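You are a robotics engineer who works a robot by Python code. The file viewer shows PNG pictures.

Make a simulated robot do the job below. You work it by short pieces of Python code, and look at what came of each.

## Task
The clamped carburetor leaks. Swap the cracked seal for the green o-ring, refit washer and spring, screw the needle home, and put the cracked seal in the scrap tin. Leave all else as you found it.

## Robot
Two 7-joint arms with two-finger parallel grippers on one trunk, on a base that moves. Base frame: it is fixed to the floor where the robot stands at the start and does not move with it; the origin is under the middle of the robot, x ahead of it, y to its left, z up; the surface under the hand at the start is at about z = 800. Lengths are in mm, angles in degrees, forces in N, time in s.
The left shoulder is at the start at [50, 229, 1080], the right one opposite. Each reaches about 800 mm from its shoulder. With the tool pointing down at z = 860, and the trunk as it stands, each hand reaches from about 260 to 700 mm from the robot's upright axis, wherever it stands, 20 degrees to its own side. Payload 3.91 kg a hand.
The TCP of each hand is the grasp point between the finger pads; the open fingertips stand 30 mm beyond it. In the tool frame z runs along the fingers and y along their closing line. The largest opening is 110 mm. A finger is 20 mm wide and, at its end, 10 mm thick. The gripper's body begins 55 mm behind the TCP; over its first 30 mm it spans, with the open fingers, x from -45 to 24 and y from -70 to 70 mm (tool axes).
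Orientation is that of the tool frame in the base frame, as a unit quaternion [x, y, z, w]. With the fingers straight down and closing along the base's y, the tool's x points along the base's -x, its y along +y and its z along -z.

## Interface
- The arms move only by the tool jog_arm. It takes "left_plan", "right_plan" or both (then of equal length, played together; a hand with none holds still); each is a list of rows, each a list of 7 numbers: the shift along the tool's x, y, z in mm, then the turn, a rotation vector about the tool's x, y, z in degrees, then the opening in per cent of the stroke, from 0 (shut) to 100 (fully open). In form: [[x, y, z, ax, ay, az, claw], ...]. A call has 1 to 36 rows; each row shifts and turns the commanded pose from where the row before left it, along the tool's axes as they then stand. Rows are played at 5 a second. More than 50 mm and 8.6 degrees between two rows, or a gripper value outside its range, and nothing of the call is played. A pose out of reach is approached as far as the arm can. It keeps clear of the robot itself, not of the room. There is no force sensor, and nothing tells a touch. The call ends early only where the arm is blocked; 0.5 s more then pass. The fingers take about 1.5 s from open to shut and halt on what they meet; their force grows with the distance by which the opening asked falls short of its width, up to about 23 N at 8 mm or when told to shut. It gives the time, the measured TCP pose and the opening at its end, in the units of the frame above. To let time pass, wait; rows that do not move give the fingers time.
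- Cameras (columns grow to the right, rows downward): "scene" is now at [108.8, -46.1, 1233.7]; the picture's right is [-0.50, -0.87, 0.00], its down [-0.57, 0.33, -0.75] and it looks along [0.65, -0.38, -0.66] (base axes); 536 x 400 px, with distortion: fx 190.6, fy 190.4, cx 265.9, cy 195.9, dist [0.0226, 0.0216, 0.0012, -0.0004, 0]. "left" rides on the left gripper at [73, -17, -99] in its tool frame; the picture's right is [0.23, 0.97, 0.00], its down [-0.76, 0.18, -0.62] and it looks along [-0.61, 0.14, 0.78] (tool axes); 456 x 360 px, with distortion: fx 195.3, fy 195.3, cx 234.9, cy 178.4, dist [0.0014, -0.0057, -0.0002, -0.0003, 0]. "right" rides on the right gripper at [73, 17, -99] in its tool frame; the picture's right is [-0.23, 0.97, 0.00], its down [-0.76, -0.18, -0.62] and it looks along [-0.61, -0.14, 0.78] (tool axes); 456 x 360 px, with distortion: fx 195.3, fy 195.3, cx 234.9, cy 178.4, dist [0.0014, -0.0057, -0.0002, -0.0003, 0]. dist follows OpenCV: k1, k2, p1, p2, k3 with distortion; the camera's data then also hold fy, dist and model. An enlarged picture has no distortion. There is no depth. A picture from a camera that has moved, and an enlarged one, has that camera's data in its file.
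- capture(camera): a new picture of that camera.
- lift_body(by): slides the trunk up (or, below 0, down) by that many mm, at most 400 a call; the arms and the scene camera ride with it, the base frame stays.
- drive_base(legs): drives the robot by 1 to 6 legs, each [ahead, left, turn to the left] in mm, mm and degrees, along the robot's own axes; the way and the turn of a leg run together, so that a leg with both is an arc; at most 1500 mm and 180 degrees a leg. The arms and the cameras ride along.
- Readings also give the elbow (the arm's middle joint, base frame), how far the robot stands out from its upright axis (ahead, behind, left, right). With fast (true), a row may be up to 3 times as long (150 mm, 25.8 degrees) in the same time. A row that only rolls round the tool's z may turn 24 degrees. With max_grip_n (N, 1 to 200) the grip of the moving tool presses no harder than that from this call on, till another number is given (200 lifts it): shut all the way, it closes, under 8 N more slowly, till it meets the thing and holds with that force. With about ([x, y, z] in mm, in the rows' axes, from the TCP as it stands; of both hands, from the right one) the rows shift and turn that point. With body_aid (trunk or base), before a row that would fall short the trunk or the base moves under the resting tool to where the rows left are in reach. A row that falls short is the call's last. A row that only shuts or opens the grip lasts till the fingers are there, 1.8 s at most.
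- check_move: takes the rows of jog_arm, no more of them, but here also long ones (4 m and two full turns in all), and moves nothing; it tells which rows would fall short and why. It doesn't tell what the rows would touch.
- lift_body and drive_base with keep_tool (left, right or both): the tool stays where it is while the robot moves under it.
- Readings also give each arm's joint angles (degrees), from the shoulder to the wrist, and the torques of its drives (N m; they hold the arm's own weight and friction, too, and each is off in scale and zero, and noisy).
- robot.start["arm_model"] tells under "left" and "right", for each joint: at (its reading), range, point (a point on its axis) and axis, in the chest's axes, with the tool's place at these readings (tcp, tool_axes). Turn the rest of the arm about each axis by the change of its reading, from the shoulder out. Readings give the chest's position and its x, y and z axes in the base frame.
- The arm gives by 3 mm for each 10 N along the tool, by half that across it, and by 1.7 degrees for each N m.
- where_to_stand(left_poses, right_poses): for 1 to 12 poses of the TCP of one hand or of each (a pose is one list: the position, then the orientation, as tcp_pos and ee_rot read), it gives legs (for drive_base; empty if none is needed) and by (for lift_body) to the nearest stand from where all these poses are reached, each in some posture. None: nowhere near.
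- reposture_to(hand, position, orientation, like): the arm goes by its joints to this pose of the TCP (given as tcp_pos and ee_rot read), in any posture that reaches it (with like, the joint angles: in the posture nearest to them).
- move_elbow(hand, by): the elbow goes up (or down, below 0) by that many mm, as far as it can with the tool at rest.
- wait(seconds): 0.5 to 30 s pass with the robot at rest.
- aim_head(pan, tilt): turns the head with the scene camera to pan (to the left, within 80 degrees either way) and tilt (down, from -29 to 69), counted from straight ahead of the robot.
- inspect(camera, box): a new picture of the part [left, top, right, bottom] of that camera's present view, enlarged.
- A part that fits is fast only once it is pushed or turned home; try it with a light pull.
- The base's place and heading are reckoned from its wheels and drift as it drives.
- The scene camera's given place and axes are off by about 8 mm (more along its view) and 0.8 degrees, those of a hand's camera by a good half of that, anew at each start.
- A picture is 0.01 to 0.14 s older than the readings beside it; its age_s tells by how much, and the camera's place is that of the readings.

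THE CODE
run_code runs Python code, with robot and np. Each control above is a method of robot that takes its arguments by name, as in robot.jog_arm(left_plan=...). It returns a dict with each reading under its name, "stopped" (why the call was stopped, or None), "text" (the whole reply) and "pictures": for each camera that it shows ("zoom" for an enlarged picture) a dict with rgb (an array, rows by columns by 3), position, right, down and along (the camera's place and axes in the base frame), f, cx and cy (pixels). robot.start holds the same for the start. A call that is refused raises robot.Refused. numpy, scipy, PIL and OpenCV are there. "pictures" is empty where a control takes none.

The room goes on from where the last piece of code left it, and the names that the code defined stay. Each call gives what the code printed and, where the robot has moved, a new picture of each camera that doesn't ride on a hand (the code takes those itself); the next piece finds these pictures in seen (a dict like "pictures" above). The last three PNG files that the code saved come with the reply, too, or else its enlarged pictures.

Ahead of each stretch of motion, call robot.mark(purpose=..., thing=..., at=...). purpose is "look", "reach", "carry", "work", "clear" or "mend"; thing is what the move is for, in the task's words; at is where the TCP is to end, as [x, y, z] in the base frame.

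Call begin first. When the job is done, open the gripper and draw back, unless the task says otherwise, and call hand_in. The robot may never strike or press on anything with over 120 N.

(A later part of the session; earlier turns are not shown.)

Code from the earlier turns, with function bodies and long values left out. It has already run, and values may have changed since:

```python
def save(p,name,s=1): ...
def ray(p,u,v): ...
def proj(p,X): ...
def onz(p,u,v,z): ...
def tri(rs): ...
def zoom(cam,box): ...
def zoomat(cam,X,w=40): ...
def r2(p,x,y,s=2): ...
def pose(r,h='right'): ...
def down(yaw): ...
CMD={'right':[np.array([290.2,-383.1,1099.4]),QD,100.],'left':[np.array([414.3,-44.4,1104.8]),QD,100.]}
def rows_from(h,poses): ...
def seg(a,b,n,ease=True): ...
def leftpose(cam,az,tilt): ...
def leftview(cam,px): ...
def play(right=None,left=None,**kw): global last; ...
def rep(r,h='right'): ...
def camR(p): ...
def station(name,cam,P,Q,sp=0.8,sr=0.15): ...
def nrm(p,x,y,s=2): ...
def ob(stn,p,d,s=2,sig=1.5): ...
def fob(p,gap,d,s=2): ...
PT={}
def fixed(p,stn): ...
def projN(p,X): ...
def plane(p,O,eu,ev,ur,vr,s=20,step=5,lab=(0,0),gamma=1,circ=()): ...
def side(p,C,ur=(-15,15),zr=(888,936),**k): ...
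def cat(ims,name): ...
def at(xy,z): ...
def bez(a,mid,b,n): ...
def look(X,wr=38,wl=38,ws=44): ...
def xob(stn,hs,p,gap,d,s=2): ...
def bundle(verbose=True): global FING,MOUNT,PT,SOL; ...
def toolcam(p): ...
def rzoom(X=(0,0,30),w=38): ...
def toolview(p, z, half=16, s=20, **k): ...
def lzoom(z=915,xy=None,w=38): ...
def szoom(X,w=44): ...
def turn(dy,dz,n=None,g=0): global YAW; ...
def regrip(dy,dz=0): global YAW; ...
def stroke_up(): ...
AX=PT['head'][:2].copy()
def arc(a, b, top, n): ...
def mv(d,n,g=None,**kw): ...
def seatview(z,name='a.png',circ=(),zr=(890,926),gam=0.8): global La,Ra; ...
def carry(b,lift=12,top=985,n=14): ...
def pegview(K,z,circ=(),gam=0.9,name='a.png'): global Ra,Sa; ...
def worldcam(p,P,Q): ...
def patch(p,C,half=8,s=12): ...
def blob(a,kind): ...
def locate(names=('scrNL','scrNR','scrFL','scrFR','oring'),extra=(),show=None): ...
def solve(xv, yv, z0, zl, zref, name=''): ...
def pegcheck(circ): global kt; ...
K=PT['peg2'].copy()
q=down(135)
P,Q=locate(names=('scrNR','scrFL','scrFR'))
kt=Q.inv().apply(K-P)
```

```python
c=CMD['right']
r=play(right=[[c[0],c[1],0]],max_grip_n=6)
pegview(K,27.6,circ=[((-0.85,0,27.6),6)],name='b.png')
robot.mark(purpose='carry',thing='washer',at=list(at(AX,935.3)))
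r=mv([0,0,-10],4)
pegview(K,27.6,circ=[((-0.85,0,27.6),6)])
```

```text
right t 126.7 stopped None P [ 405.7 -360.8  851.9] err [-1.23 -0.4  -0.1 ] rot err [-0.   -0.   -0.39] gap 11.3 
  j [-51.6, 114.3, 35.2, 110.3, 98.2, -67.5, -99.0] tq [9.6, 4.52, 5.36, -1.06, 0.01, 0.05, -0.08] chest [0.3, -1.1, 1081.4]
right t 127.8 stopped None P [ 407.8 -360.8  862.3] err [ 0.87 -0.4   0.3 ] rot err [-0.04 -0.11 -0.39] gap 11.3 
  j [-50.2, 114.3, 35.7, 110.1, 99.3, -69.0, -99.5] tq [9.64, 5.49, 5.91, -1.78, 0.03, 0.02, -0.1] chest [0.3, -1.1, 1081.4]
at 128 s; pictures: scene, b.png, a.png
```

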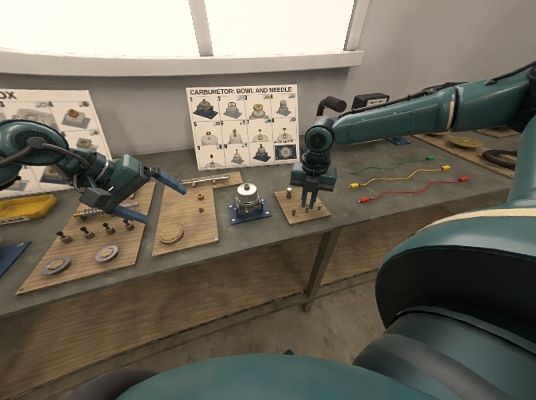

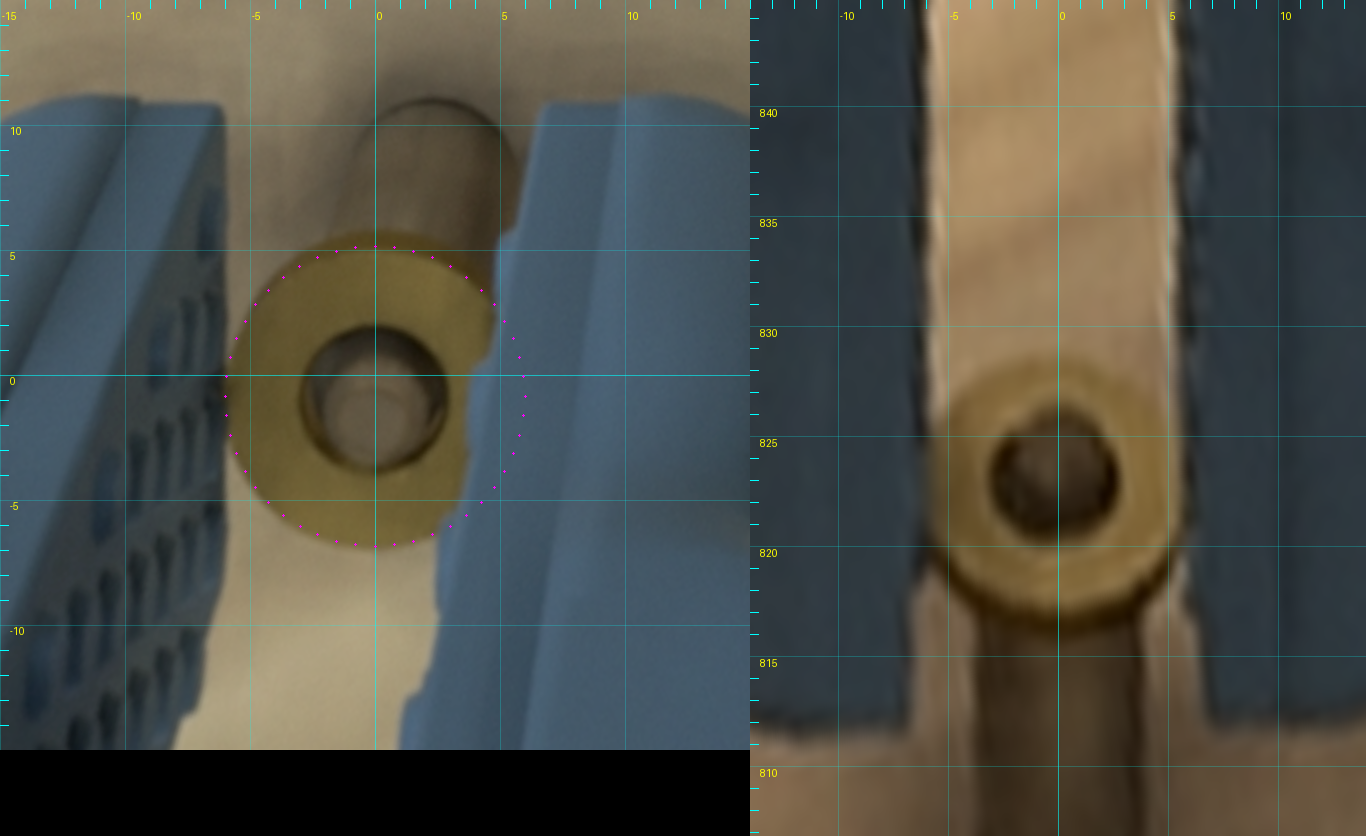

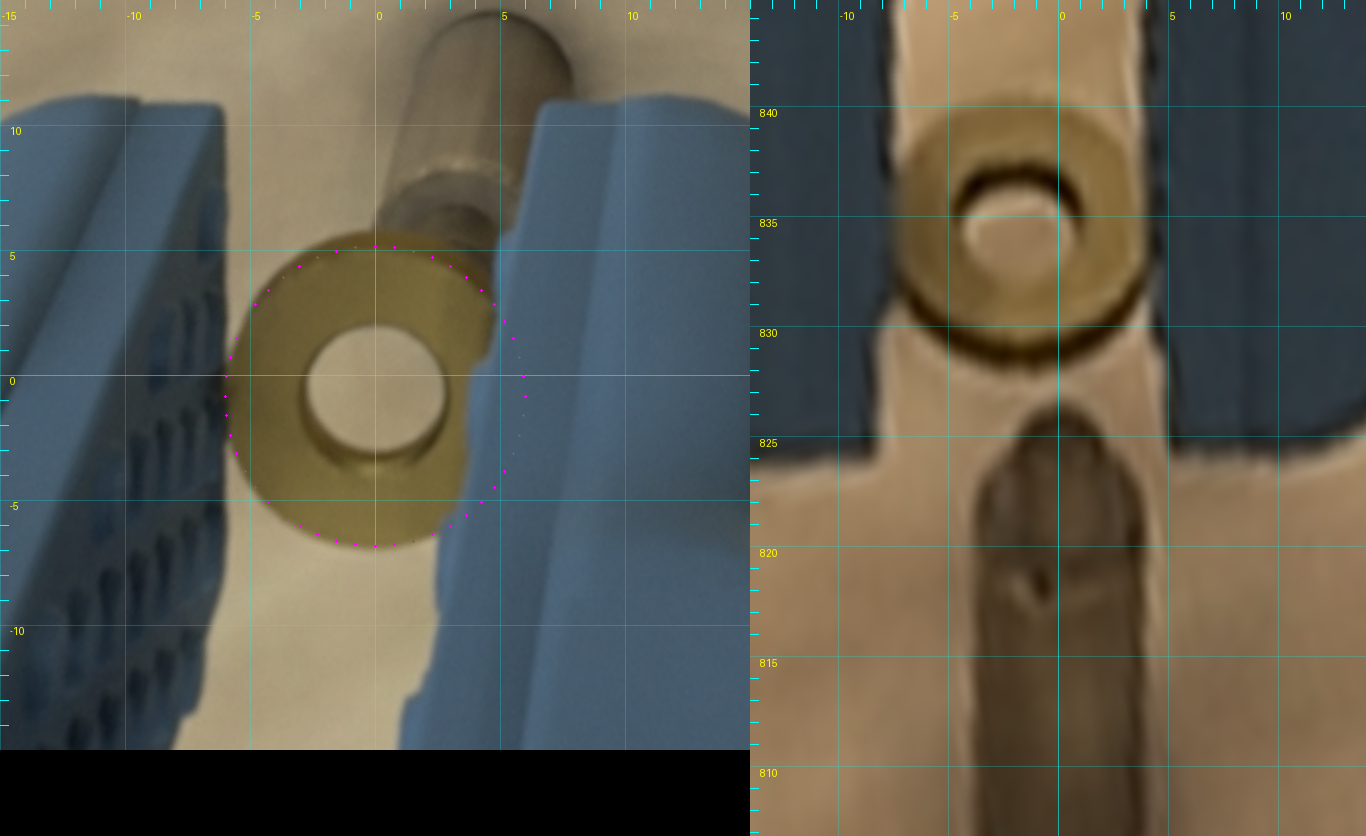

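```python
q=down(102); YAW=102; W=np.array([-0.9,0,27.6])
tgt=at([502.5,-210.3],941)-q.apply([W[0],W[1],0])
r=play(right=arc(CMD['right'],[tgt,q,0],995,15))
seatview(27.6,zr=(890,921),circ=[(W,6)])
```

```text
right t 131.3 stopped None P [ 503.1 -210.9  941.1] err [0.41 0.28 0.1 ] rot err [-0.06 -0.25 -0.39] gap 11.3 
  j [-55.1, 146.7, 47.2, 91.0, 119.9, -70.3, -60.2] tq [13.86, 1.56, 5.41, -3.29, 0.06, -0.05, -0.13] chest [0.2, -1.0, 1080.8]
at 131 s; pictures: scene, a.png
```

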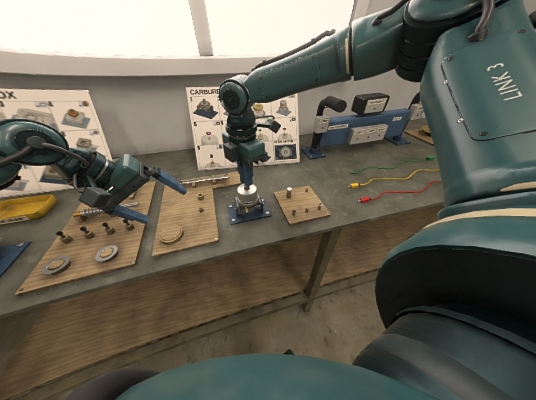

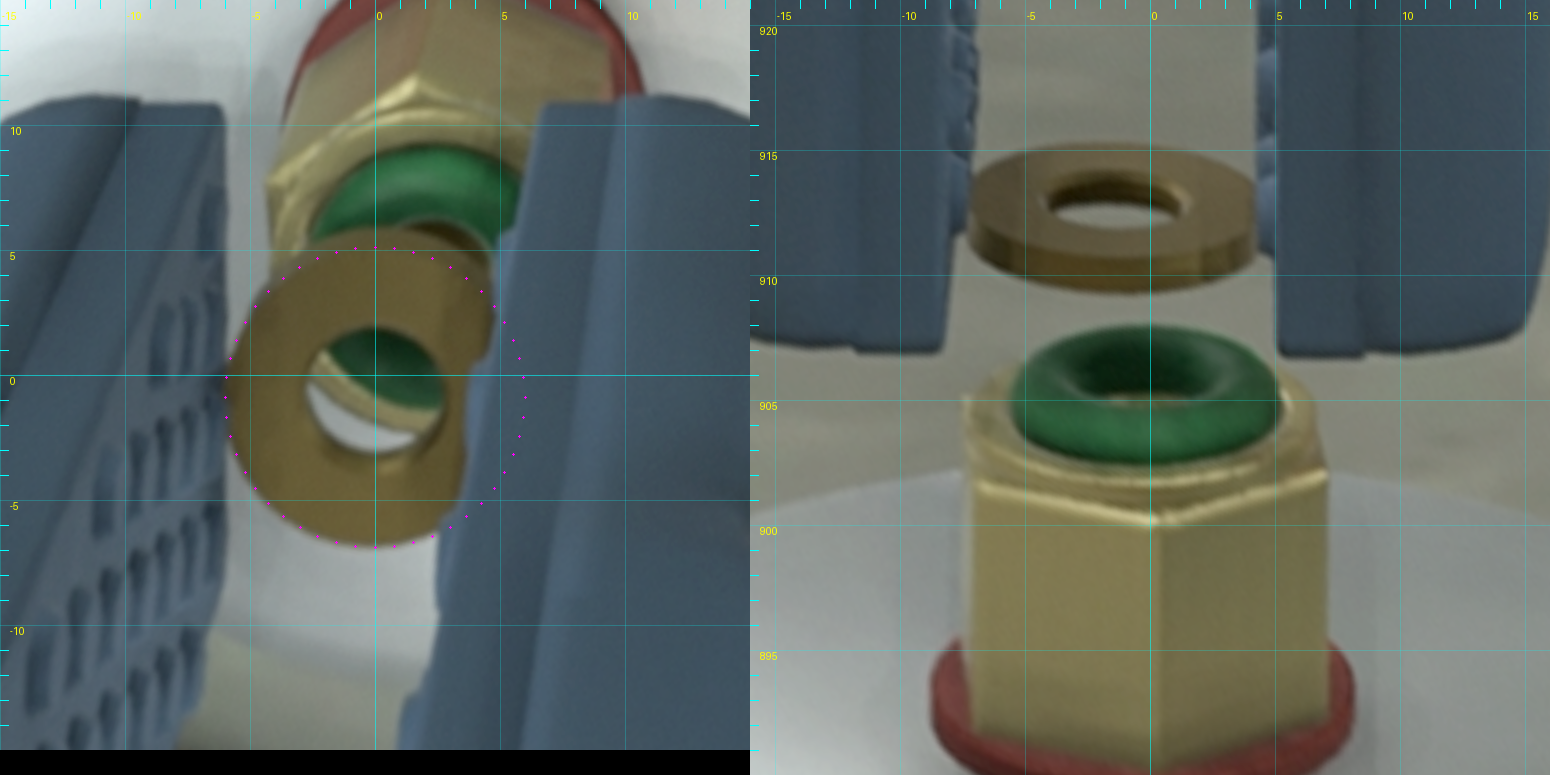

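```python
solve(3.9,2.3,27.6,906.8,904.5,'rim')
r=mv([0.1,0.7,4.2],5)
seatview(27.6,zr=(890,921),circ=[(W,6)])
```

```text
rim in tool [-0.73  1.19 35.84] tip z 910.34
right t 132.6 stopped None P [ 501.8 -212.9  937.6] err [-0.22 -1.48  0.8 ] rot err [-0.  -0.  -0.3] gap 11.3 
  j [-55.3, 146.4, 47.0, 91.4, 119.7, -69.9, -60.1] tq [14.59, 0.84, 4.98, -2.49, -0.03, 0.07, -0.11] chest [0.3, -1.1, 1080.8]
at 133 s; pictures: scene, a.png
```

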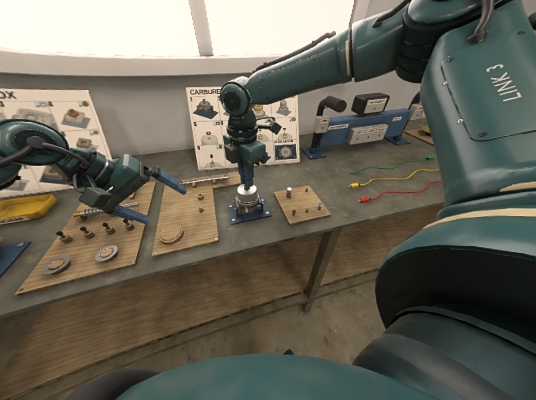

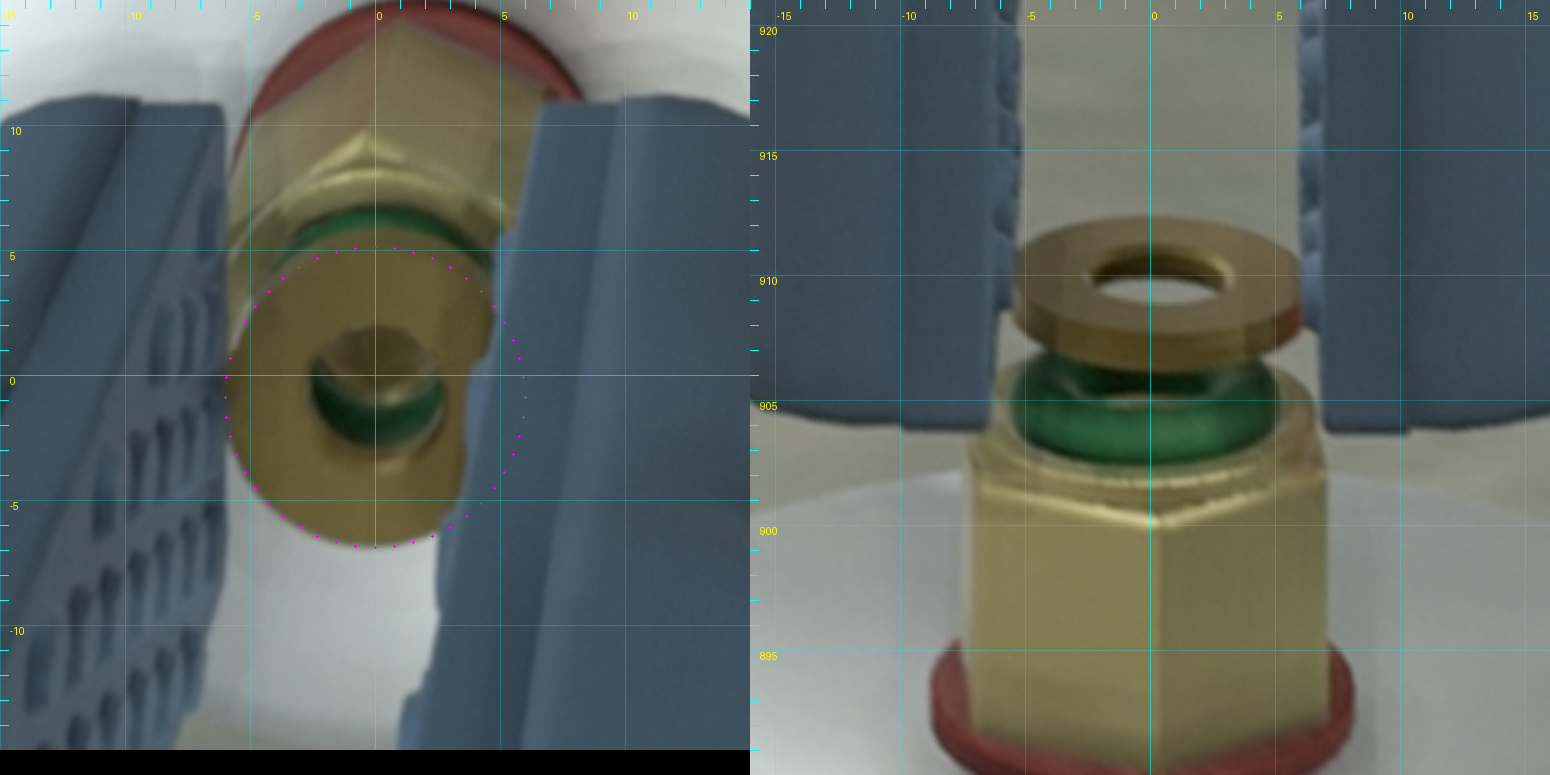

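```python
solve(1.35,0.3,27.6,903.7,904.5,'rim')
def redo(d,lastd,frac=0.75,n=4):
    # net shift d (tool axes), ending along the direction of the last move
    c=CMD['right']; d=np.array(d,float); l=np.array(lastd,float)*frac
    a=[c[0]+c[1].apply(d-l),c[1],c[2]]; b=[c[0]+c[1].apply(d),c[1],c[2]]
    return play(right=[a]+seg(a,b,n))
r=redo([-0.65,-0.5,1.7],[0.1,0.7,4.2],0.7)
seatview(27.6,zr=(890,921),circ=[(W,6)])
```

```text
rim in tool [-1.52 -0.44 32.52] tip z 907.02
right t 133.7 stopped None P [ 503.3 -210.7  936.2] err [ 0.92 -0.02  1.1 ] rot err [ 0.02 -0.16 -0.39] gap 11.3 
  j [-55.5, 146.8, 47.1, 91.1, 119.8, -69.8, -60.1] tq [12.44, 2.0, 4.51, -2.69, 0.02, 0.16, -0.05] chest [-0.1, -1.1, 1080.9]
at 134 s; pictures: scene, a.png
```

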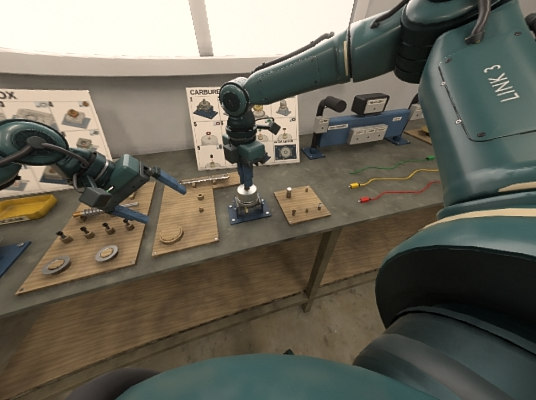

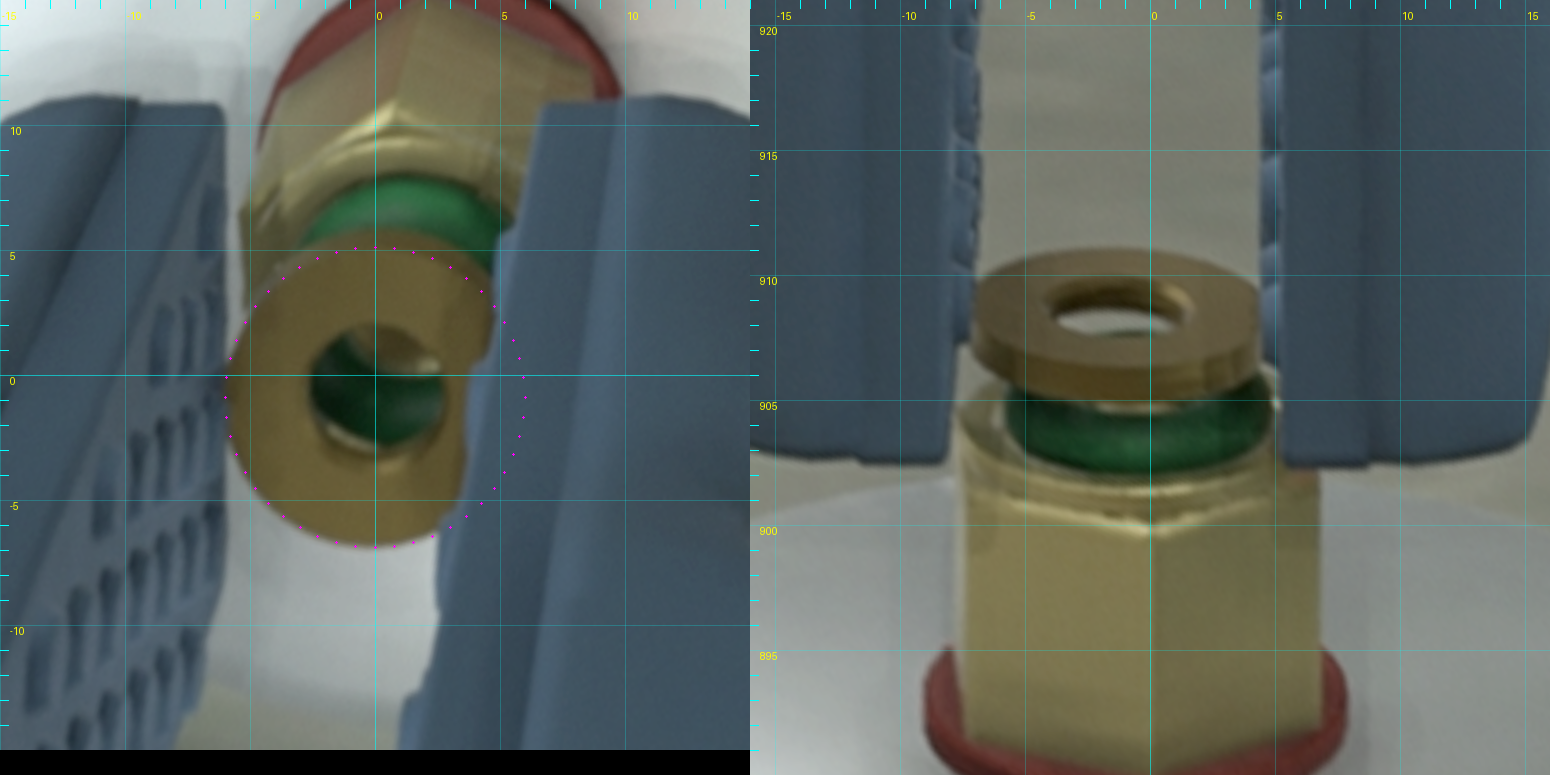

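```python
r=mv([0.45,0.4,-0.2],3)
seatview(27.6,zr=(890,921),circ=[(W,6)])
```

```text
right t 134.4 stopped None P [ 503.3 -210.7  936.2] err [1.22 0.51 0.9 ] rot err [ 0.02 -0.16 -0.39] gap 11.3 
  j [-55.5, 146.8, 47.1, 91.1, 119.8, -69.9, -60.1] tq [12.33, 1.8, 4.49, -2.38, 0.03, 0.22, -0.04] chest [0.0, -1.0, 1080.8]
at 134 s; pictures: scene, a.png
```

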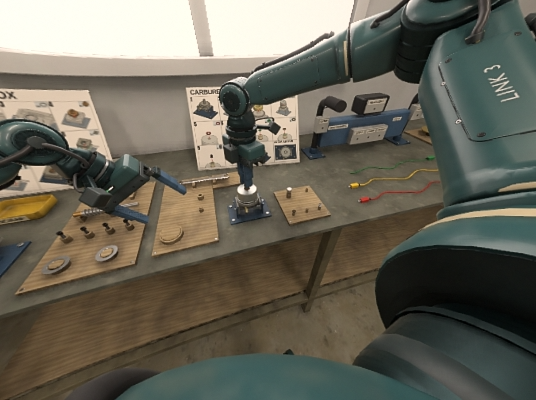

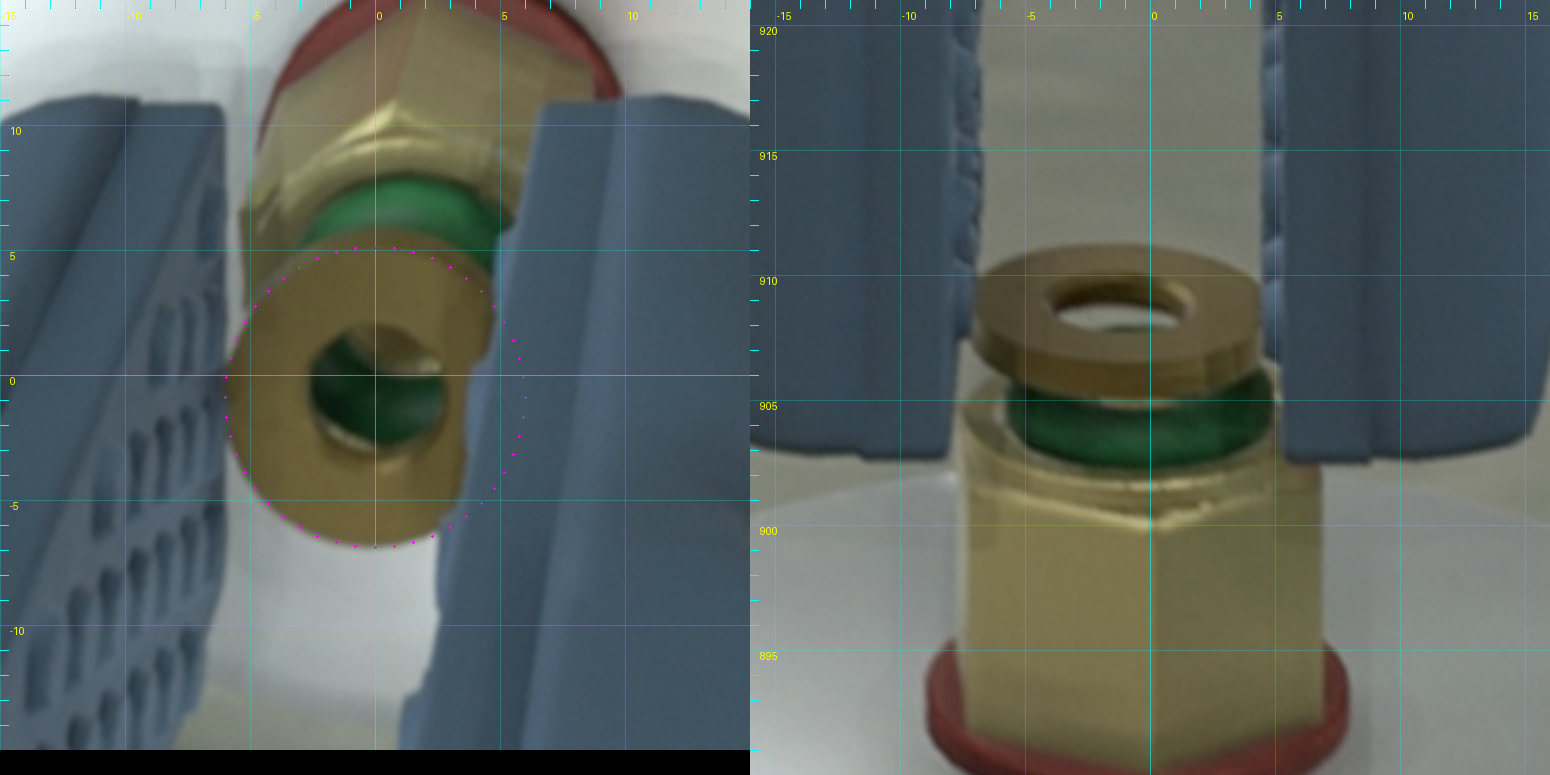

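```python
r=mv([0,0,-0.9],3)
seatview(27.6,zr=(890,921),circ=[(W,6)])
```

```text
right t 135.1 stopped None P [ 502.6 -210.2  936.2] err [0.52 1.01 0.  ] rot err [ 0.09 -0.07 -0.23] gap 11.3 
  j [-55.4, 146.6, 47.0, 91.5, 119.7, -69.8, -59.9] tq [12.95, 0.73, 4.28, -2.27, 0.03, 0.01, -0.05] chest [0.2, -1.0, 1080.8]
at 135 s; pictures: scene, a.png
```

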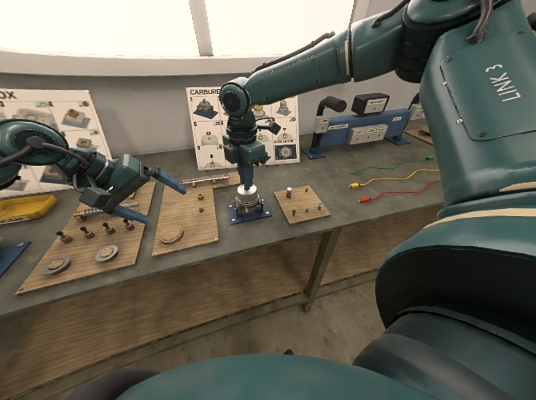

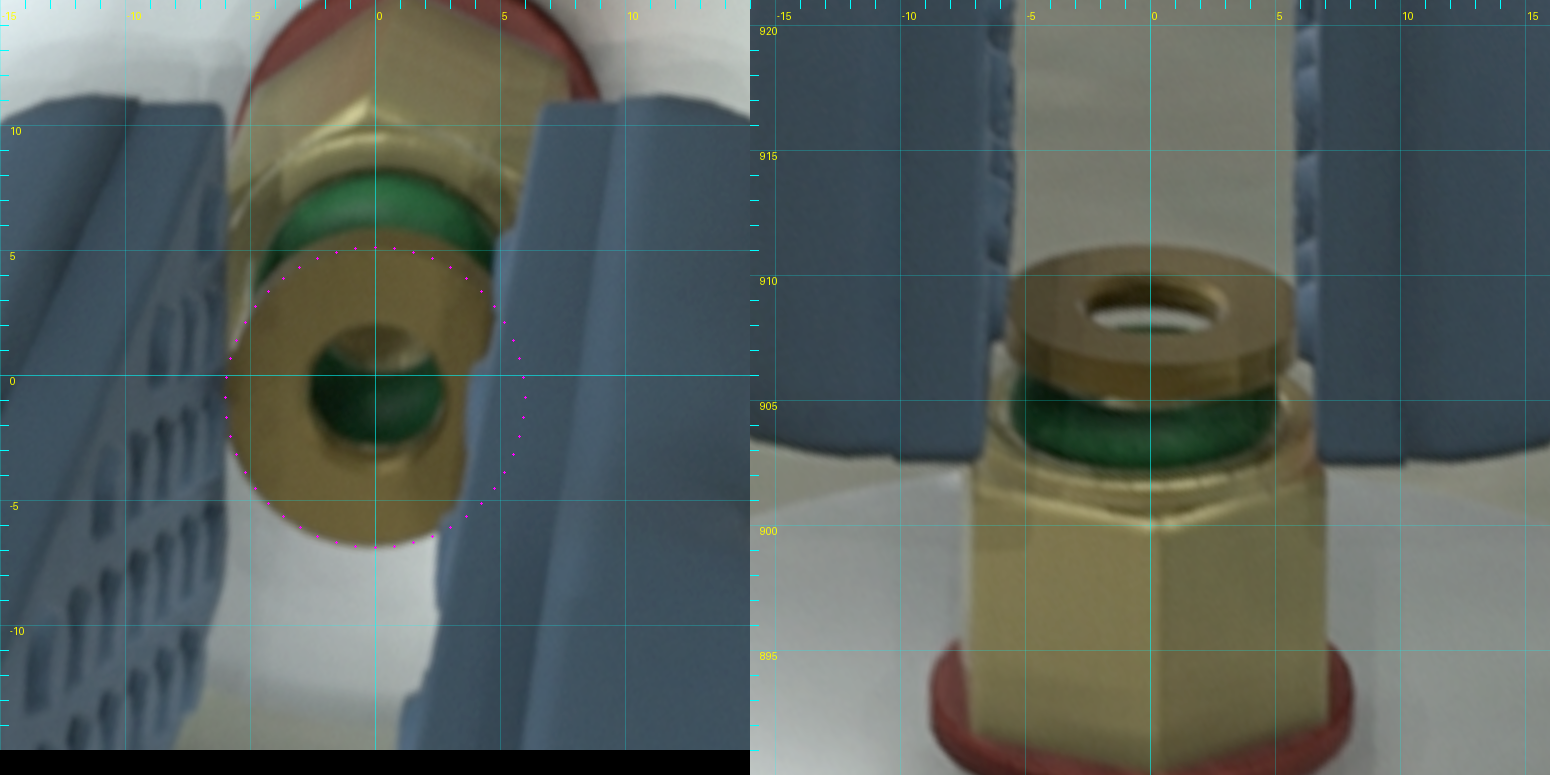

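```python
solve(2.75,0.35,27.6,902.45,904.5,'rim')
r=mv([0.6,0,0.4],3)
seatview(27.6,zr=(890,921),circ=[(W,6)])
```

```text
rim in tool [ 0.22 -0.31 32.03] tip z 906.53
right t 135.9 stopped None P [ 501.3 -212.2  937.4] err [-0.9  -0.41  1.6 ] rot err [ 0.09 -0.07 -0.23] gap 11.3 
  j [-55.4, 146.5, 47.0, 91.4, 119.7, -69.8, -60.1] tq [12.53, 0.71, 4.65, -3.03, -0.12, -0.16, -0.12] chest [0.1, -1.0, 1080.8]
at 136 s; pictures: scene, a.png
```

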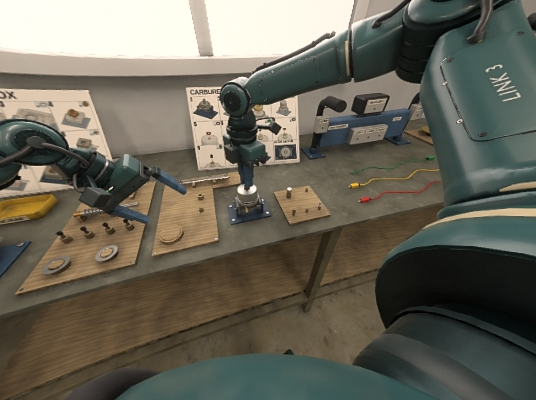

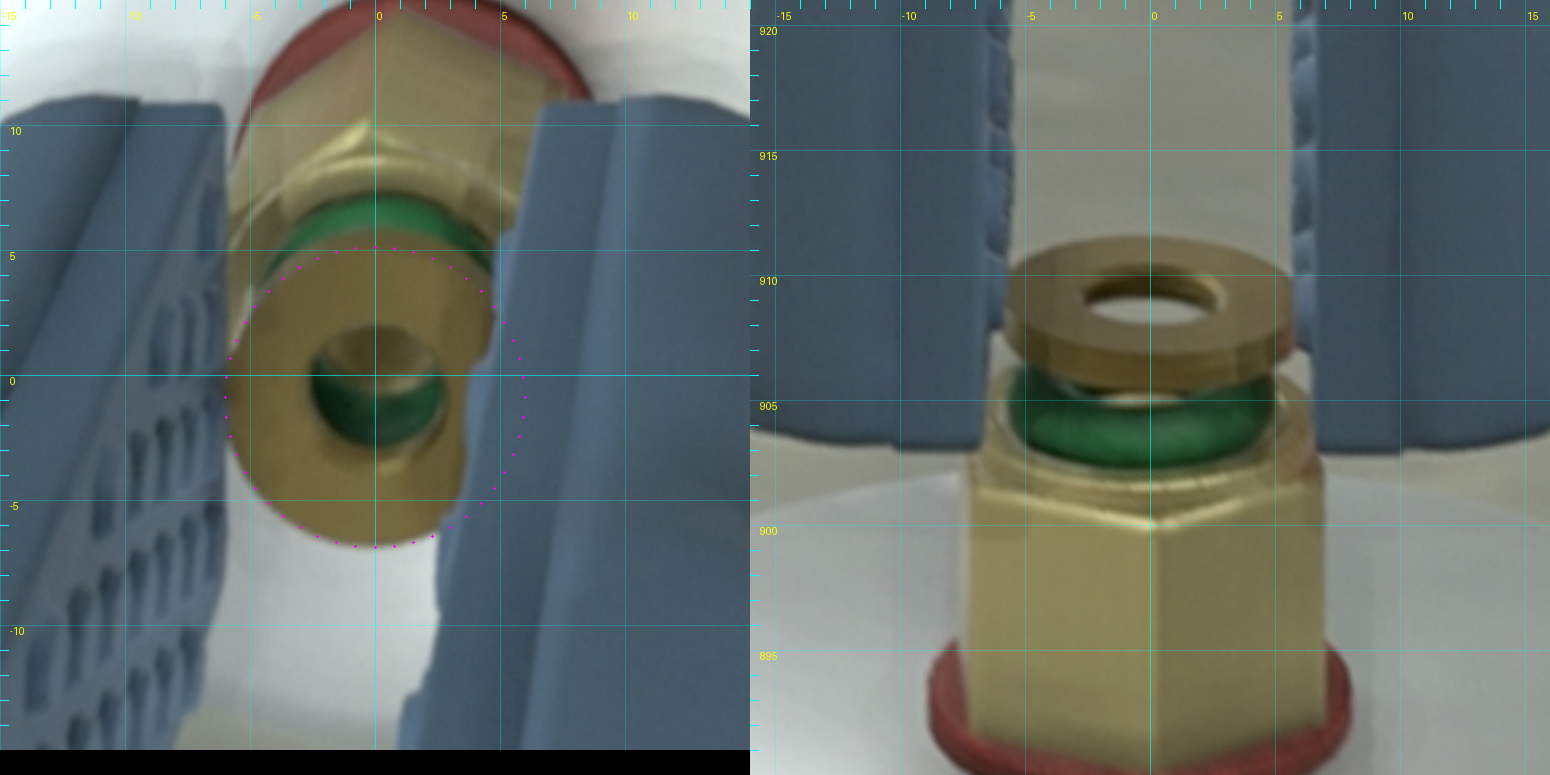

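```python
solve(1.8,0.35,27.6,902.9,904.5,'rim')
c=CMD['right']
robot.mark(purpose='clear',thing='washer',at=list(c[0]+[0,0,12]))
r=play(right=[[c[0],c[1],14.5]])
seatview(29,zr=(890,921))
```

```text
rim in tool [-0.78 -0.32 32.05] tip z 906.55
right t 136.8 stopped None P [ 502.3 -212.2  935.8] err [ 0.1  -0.41  0.  ] rot err [ 0.09 -0.07 -0.23] gap 16.2 
  j [-55.5, 146.4, 46.9, 91.5, 119.6, -69.6, -60.0] tq [13.93, 1.02, 4.95, -2.94, 0.01, 0.09, -0.04] chest [0.3, -1.1, 1080.8]
at 137 s; pictures: scene, a.png
```

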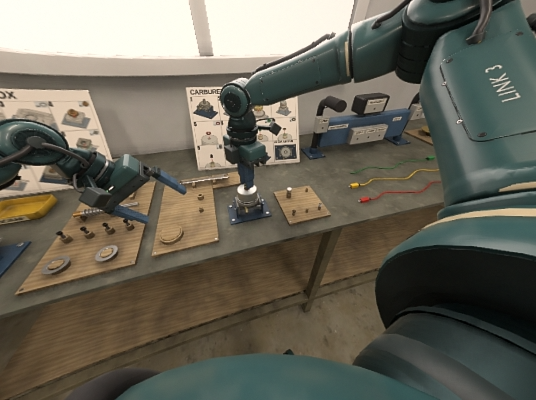

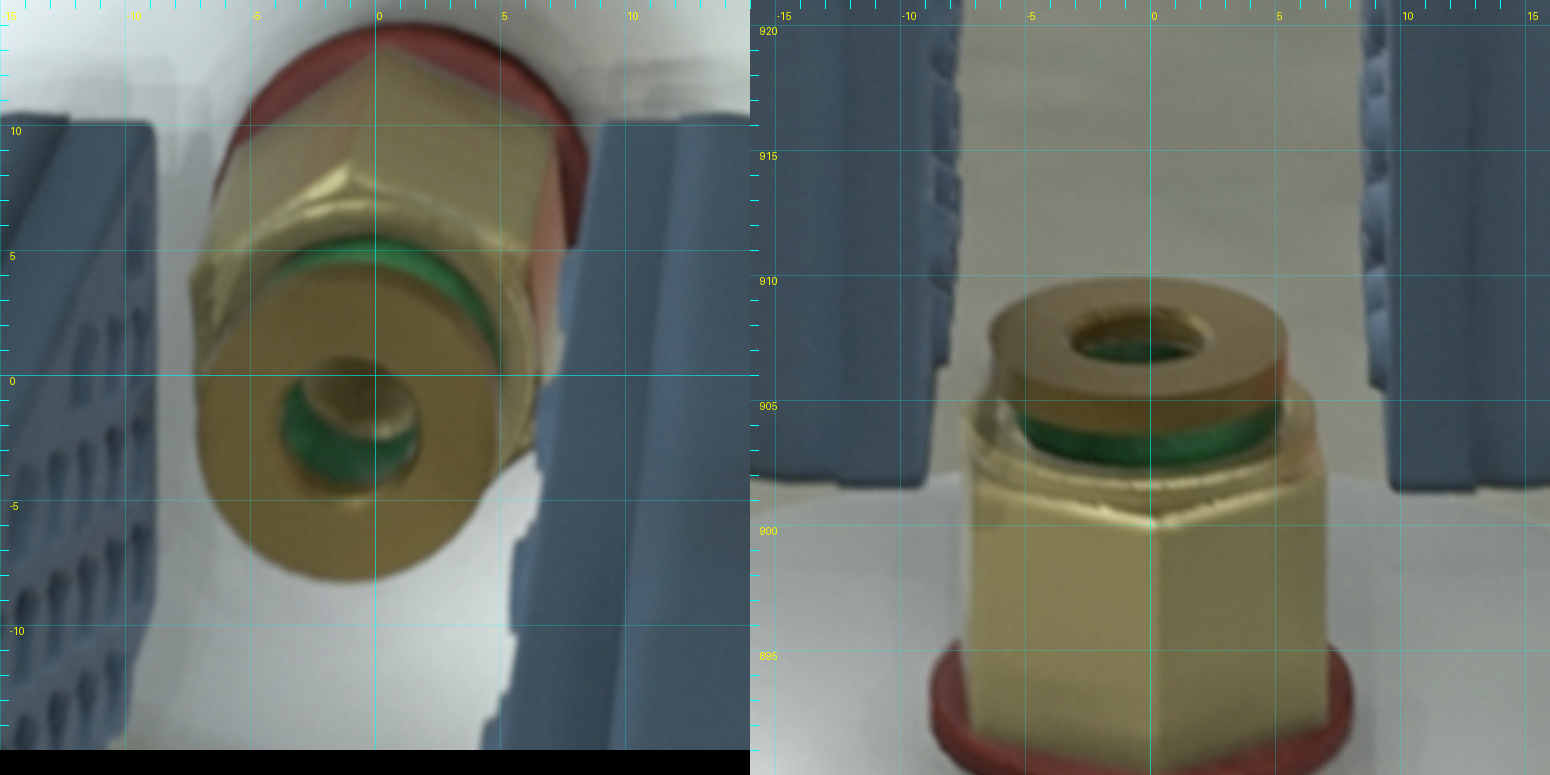

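```python
K=PT['peg3'].copy(); q=down(135); YAW=135
robot.mark(purpose='reach',thing='spring',at=list(at(K,855.3)))
r=play(right=carry([at(K+[0.5,0.4,0],869),q,14.5],lift=12,top=975,n=14))
P,Q=locate(names=('scrNL','scrNR','scrFL')); kt=Q.inv().apply(K-P); print('peg in tool',kt)
pegview(K,kt[2]-8.4,circ=[(kt+[0,0,2.27],3.9),(kt+[0,0,-8.4],4.2)])
```

```text
right t 140.6 stopped None P [ 395.4 -399.8  870.7] err [-0.54  1.16  1.7 ] rot err [-0.06  0.15 -0.54] gap 16.2 
  j [-44.2, 107.1, 32.3, 109.1, 97.7, -74.0, -105.9] tq [9.26, 5.49, 5.81, -0.65, -0.1, 0.03, -0.01] chest [0.2, -1.1, 1080.8]
scrNL no (np.float64(18.7), np.float64(8.54))
locate ['scrNR', 'scrFL'] dx [-1.07  0.15  1.2  -0.07  0.15 -0.36] sd [0.35 0.22 0.38] res [ 0.05  0.36 -0.01 -0.29]
peg in tool [ 0.84 -0.14 45.35]
at 141 s; pictures: scene, a.png
```

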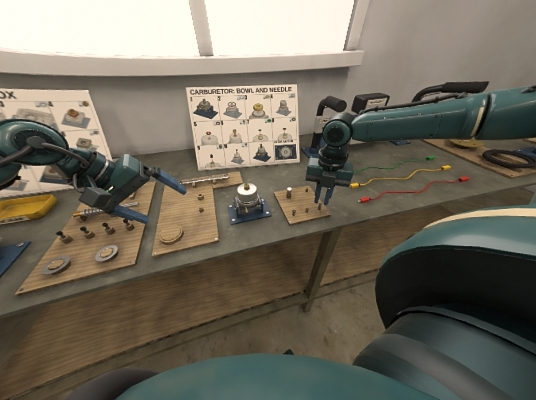

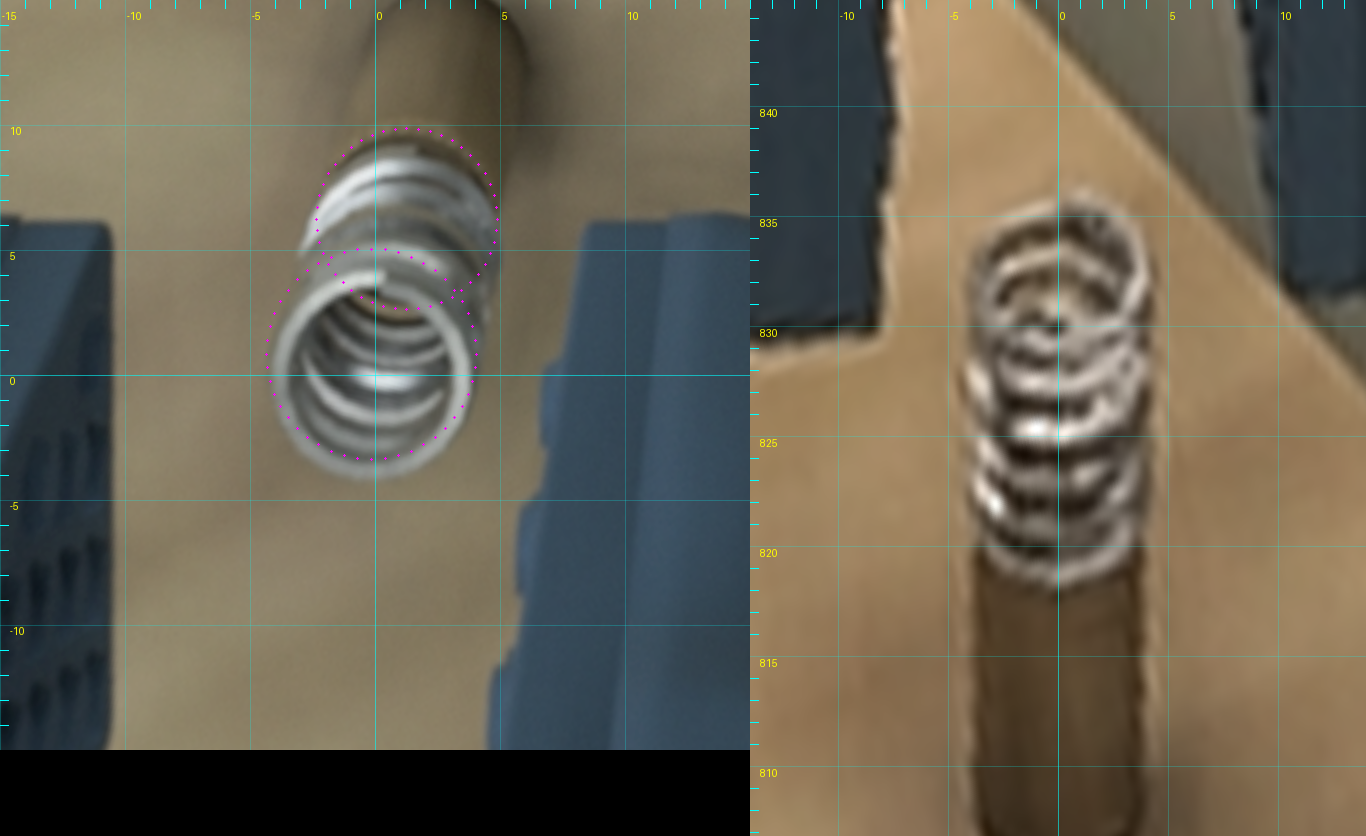

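```python
r=mv([0,0,14.8],6)
P,Q=locate(names=('scrNL','scrNR','scrFL')); kt=Q.inv().apply(K-P); print('peg in tool',kt)
pegview(K,kt[2]-8.4,circ=[(kt+[0,0,2.27],3.9),(kt+[0,0,-8.4],4.2)])
```

```text
right t 142.3 stopped None P [ 396.6 -399.7  854.3] err [0.66 1.26 0.1 ] rot err [-0.06  0.15 -0.54] gap 16.2 
  j [-47.5, 107.5, 33.1, 108.7, 96.7, -71.7, -105.5] tq [8.38, 6.12, 6.12, -1.03, 0.03, 0.14, -0.04] chest [0.5, -0.0, 1079.3]
scrNL no (np.float64(19.5), np.float64(8.51))
locate ['scrNR', 'scrFL'] dx [ 0.31  0.5   0.53 -0.08  0.16 -0.39] sd [0.31 0.18 0.36] res [-0.02  0.34 -0.   -0.31]
peg in tool [ 0.1   1.12 29.88]
at 142 s; pictures: scene, a.png
```

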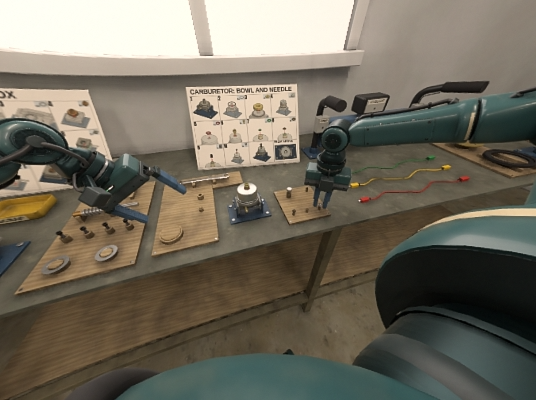

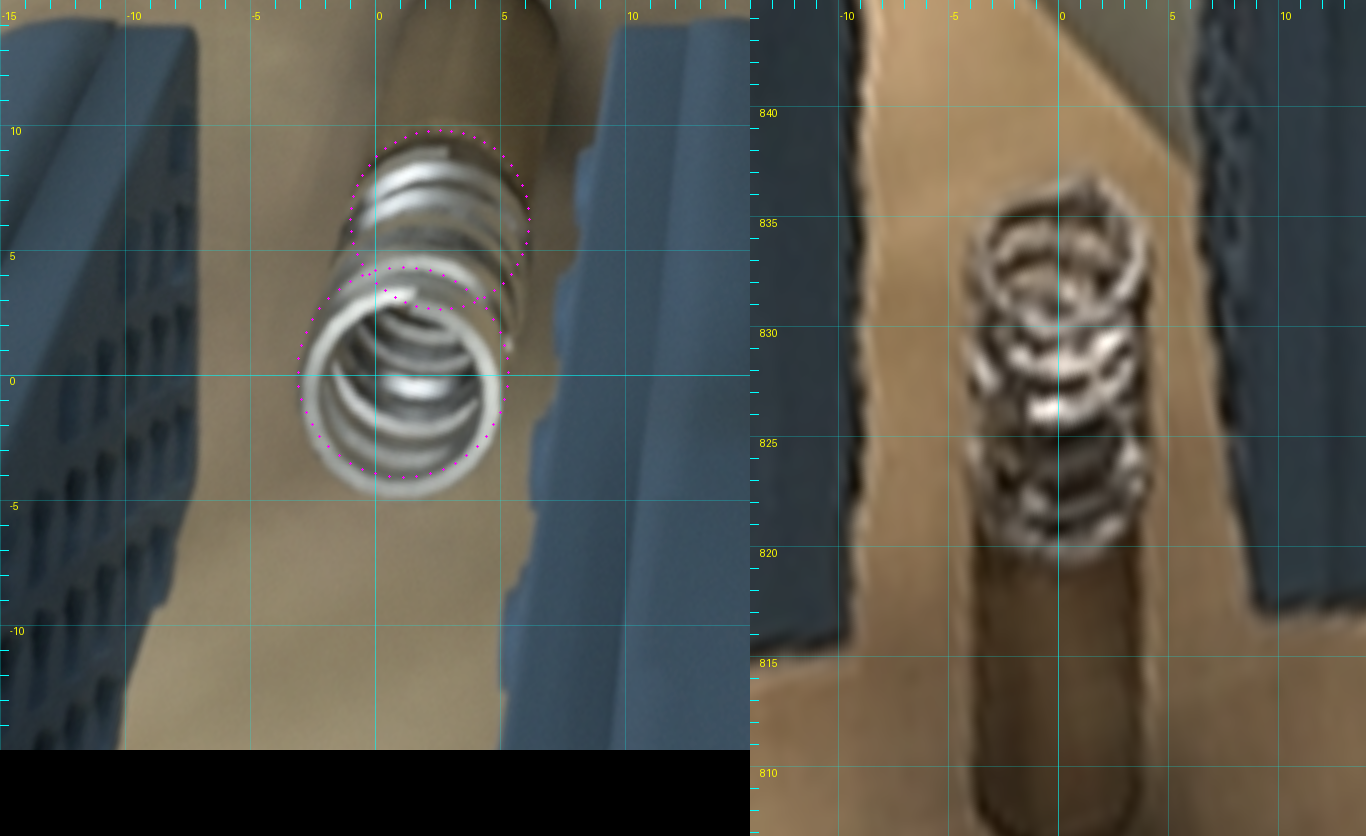

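```python
r=mv([0,0.6,0],2)
P,Q=locate(names=('scrNR','scrFL')); kt=Q.inv().apply(K-P); print('peg in tool',kt)
pegview(K,kt[2]-8.4,circ=[(kt+[0,0,2.27],3.9),(kt+[0,0,-8.4],4.2)])
```

```text
right t 142.8 stopped None P [ 396.3 -400.   854.3] err [0.79 1.39 0.1 ] rot err [-0.06  0.15 -0.54] gap 16.2 
  j [-47.4, 107.4, 33.1, 108.7, 96.6, -71.8, -105.5] tq [9.48, 5.5, 5.89, -0.71, 0.01, 0.03, -0.08] chest [0.5, -0.0, 1079.3]
locate ['scrNR', 'scrFL'] dx [ 0.53  0.74  0.52 -0.08  0.16 -0.39] sd [0.31 0.18 0.37] res [-0.03  0.35 -0.   -0.31]
peg in tool [ 0.11  0.84 29.87]
at 143 s; pictures: scene, a.png
```

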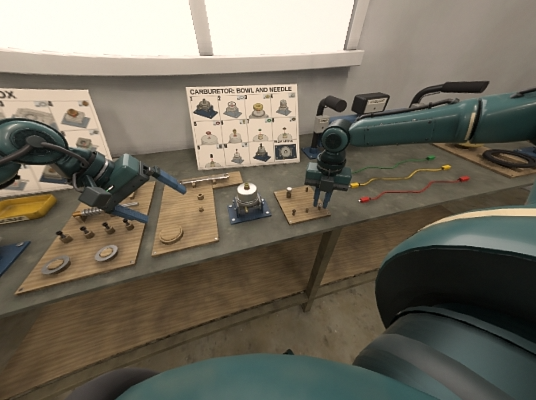

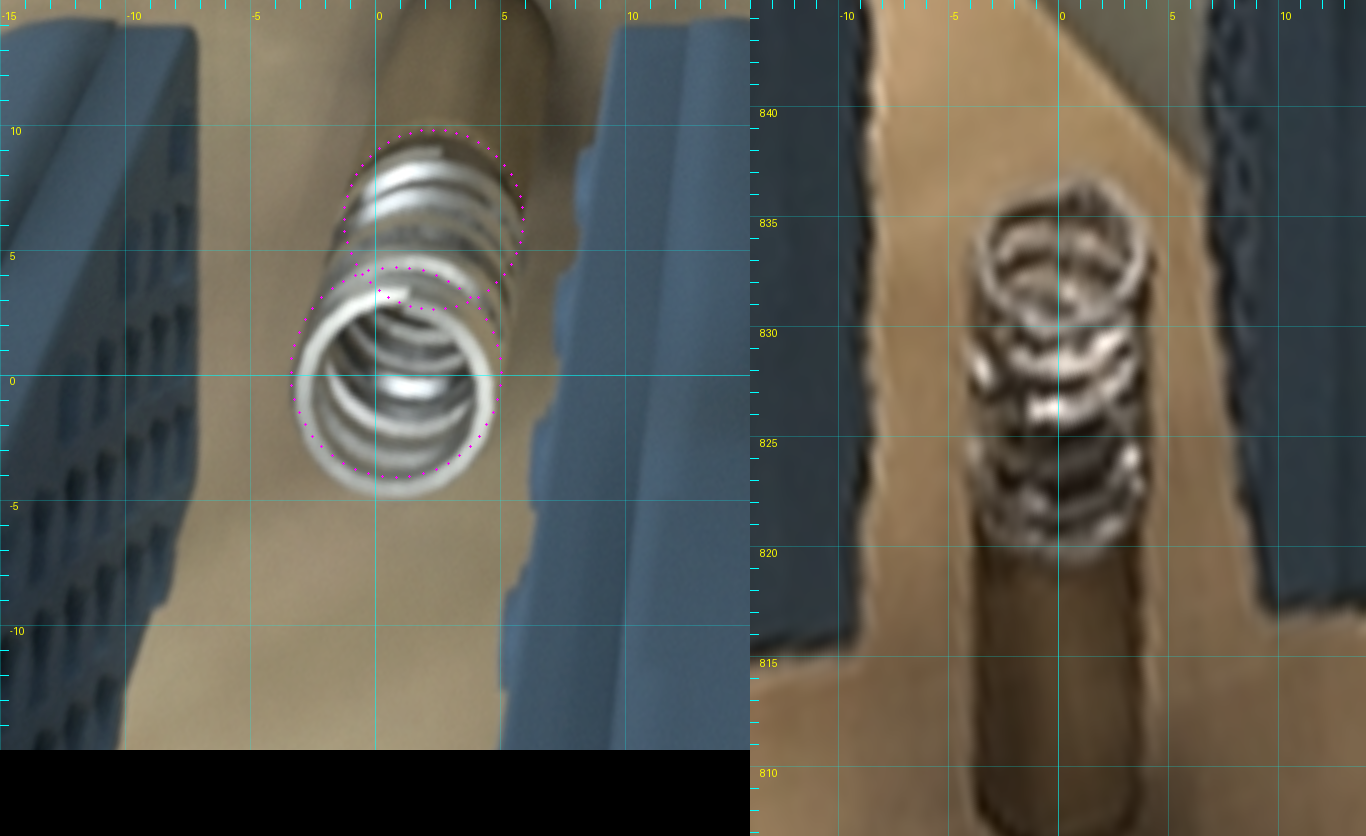

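```python
c=CMD['right']; a=[c[0]+c[1].apply([0,0.45,0]),c[1],c[2]]
r=play(right=[a,a,[a[0],a[1],0]],max_grip_n=6)
P,Q=locate(names=('scrNR','scrFL')); kt=Q.inv().apply(K-P); print('peg in tool',kt)
pegview(K,kt[2]-8.4,circ=[(kt+[0,0,2.27],3.9),(kt+[0,0,-8.4],4.2)])
```

```text
right t 144.1 stopped None P [ 395.2 -400.8  854.6] err [0.  0.9 0.4] rot err [-0.06  0.15 -0.54] gap 7.9 
  j [-47.3, 107.2, 33.0, 108.7, 96.6, -71.9, -105.7] tq [9.19, 5.55, 5.84, -0.91, 0.01, 0.04, -0.1] chest [0.5, -0.0, 1079.3]
locate ['scrNR', 'scrFL'] dx [ 0.43  0.23  0.61 -0.09  0.16 -0.4 ] sd [0.31 0.18 0.37] res [-0.01  0.35 -0.01 -0.32]
peg in tool [-0.18 -0.04 29.96]
at 144 s; pictures: scene, a.png
```

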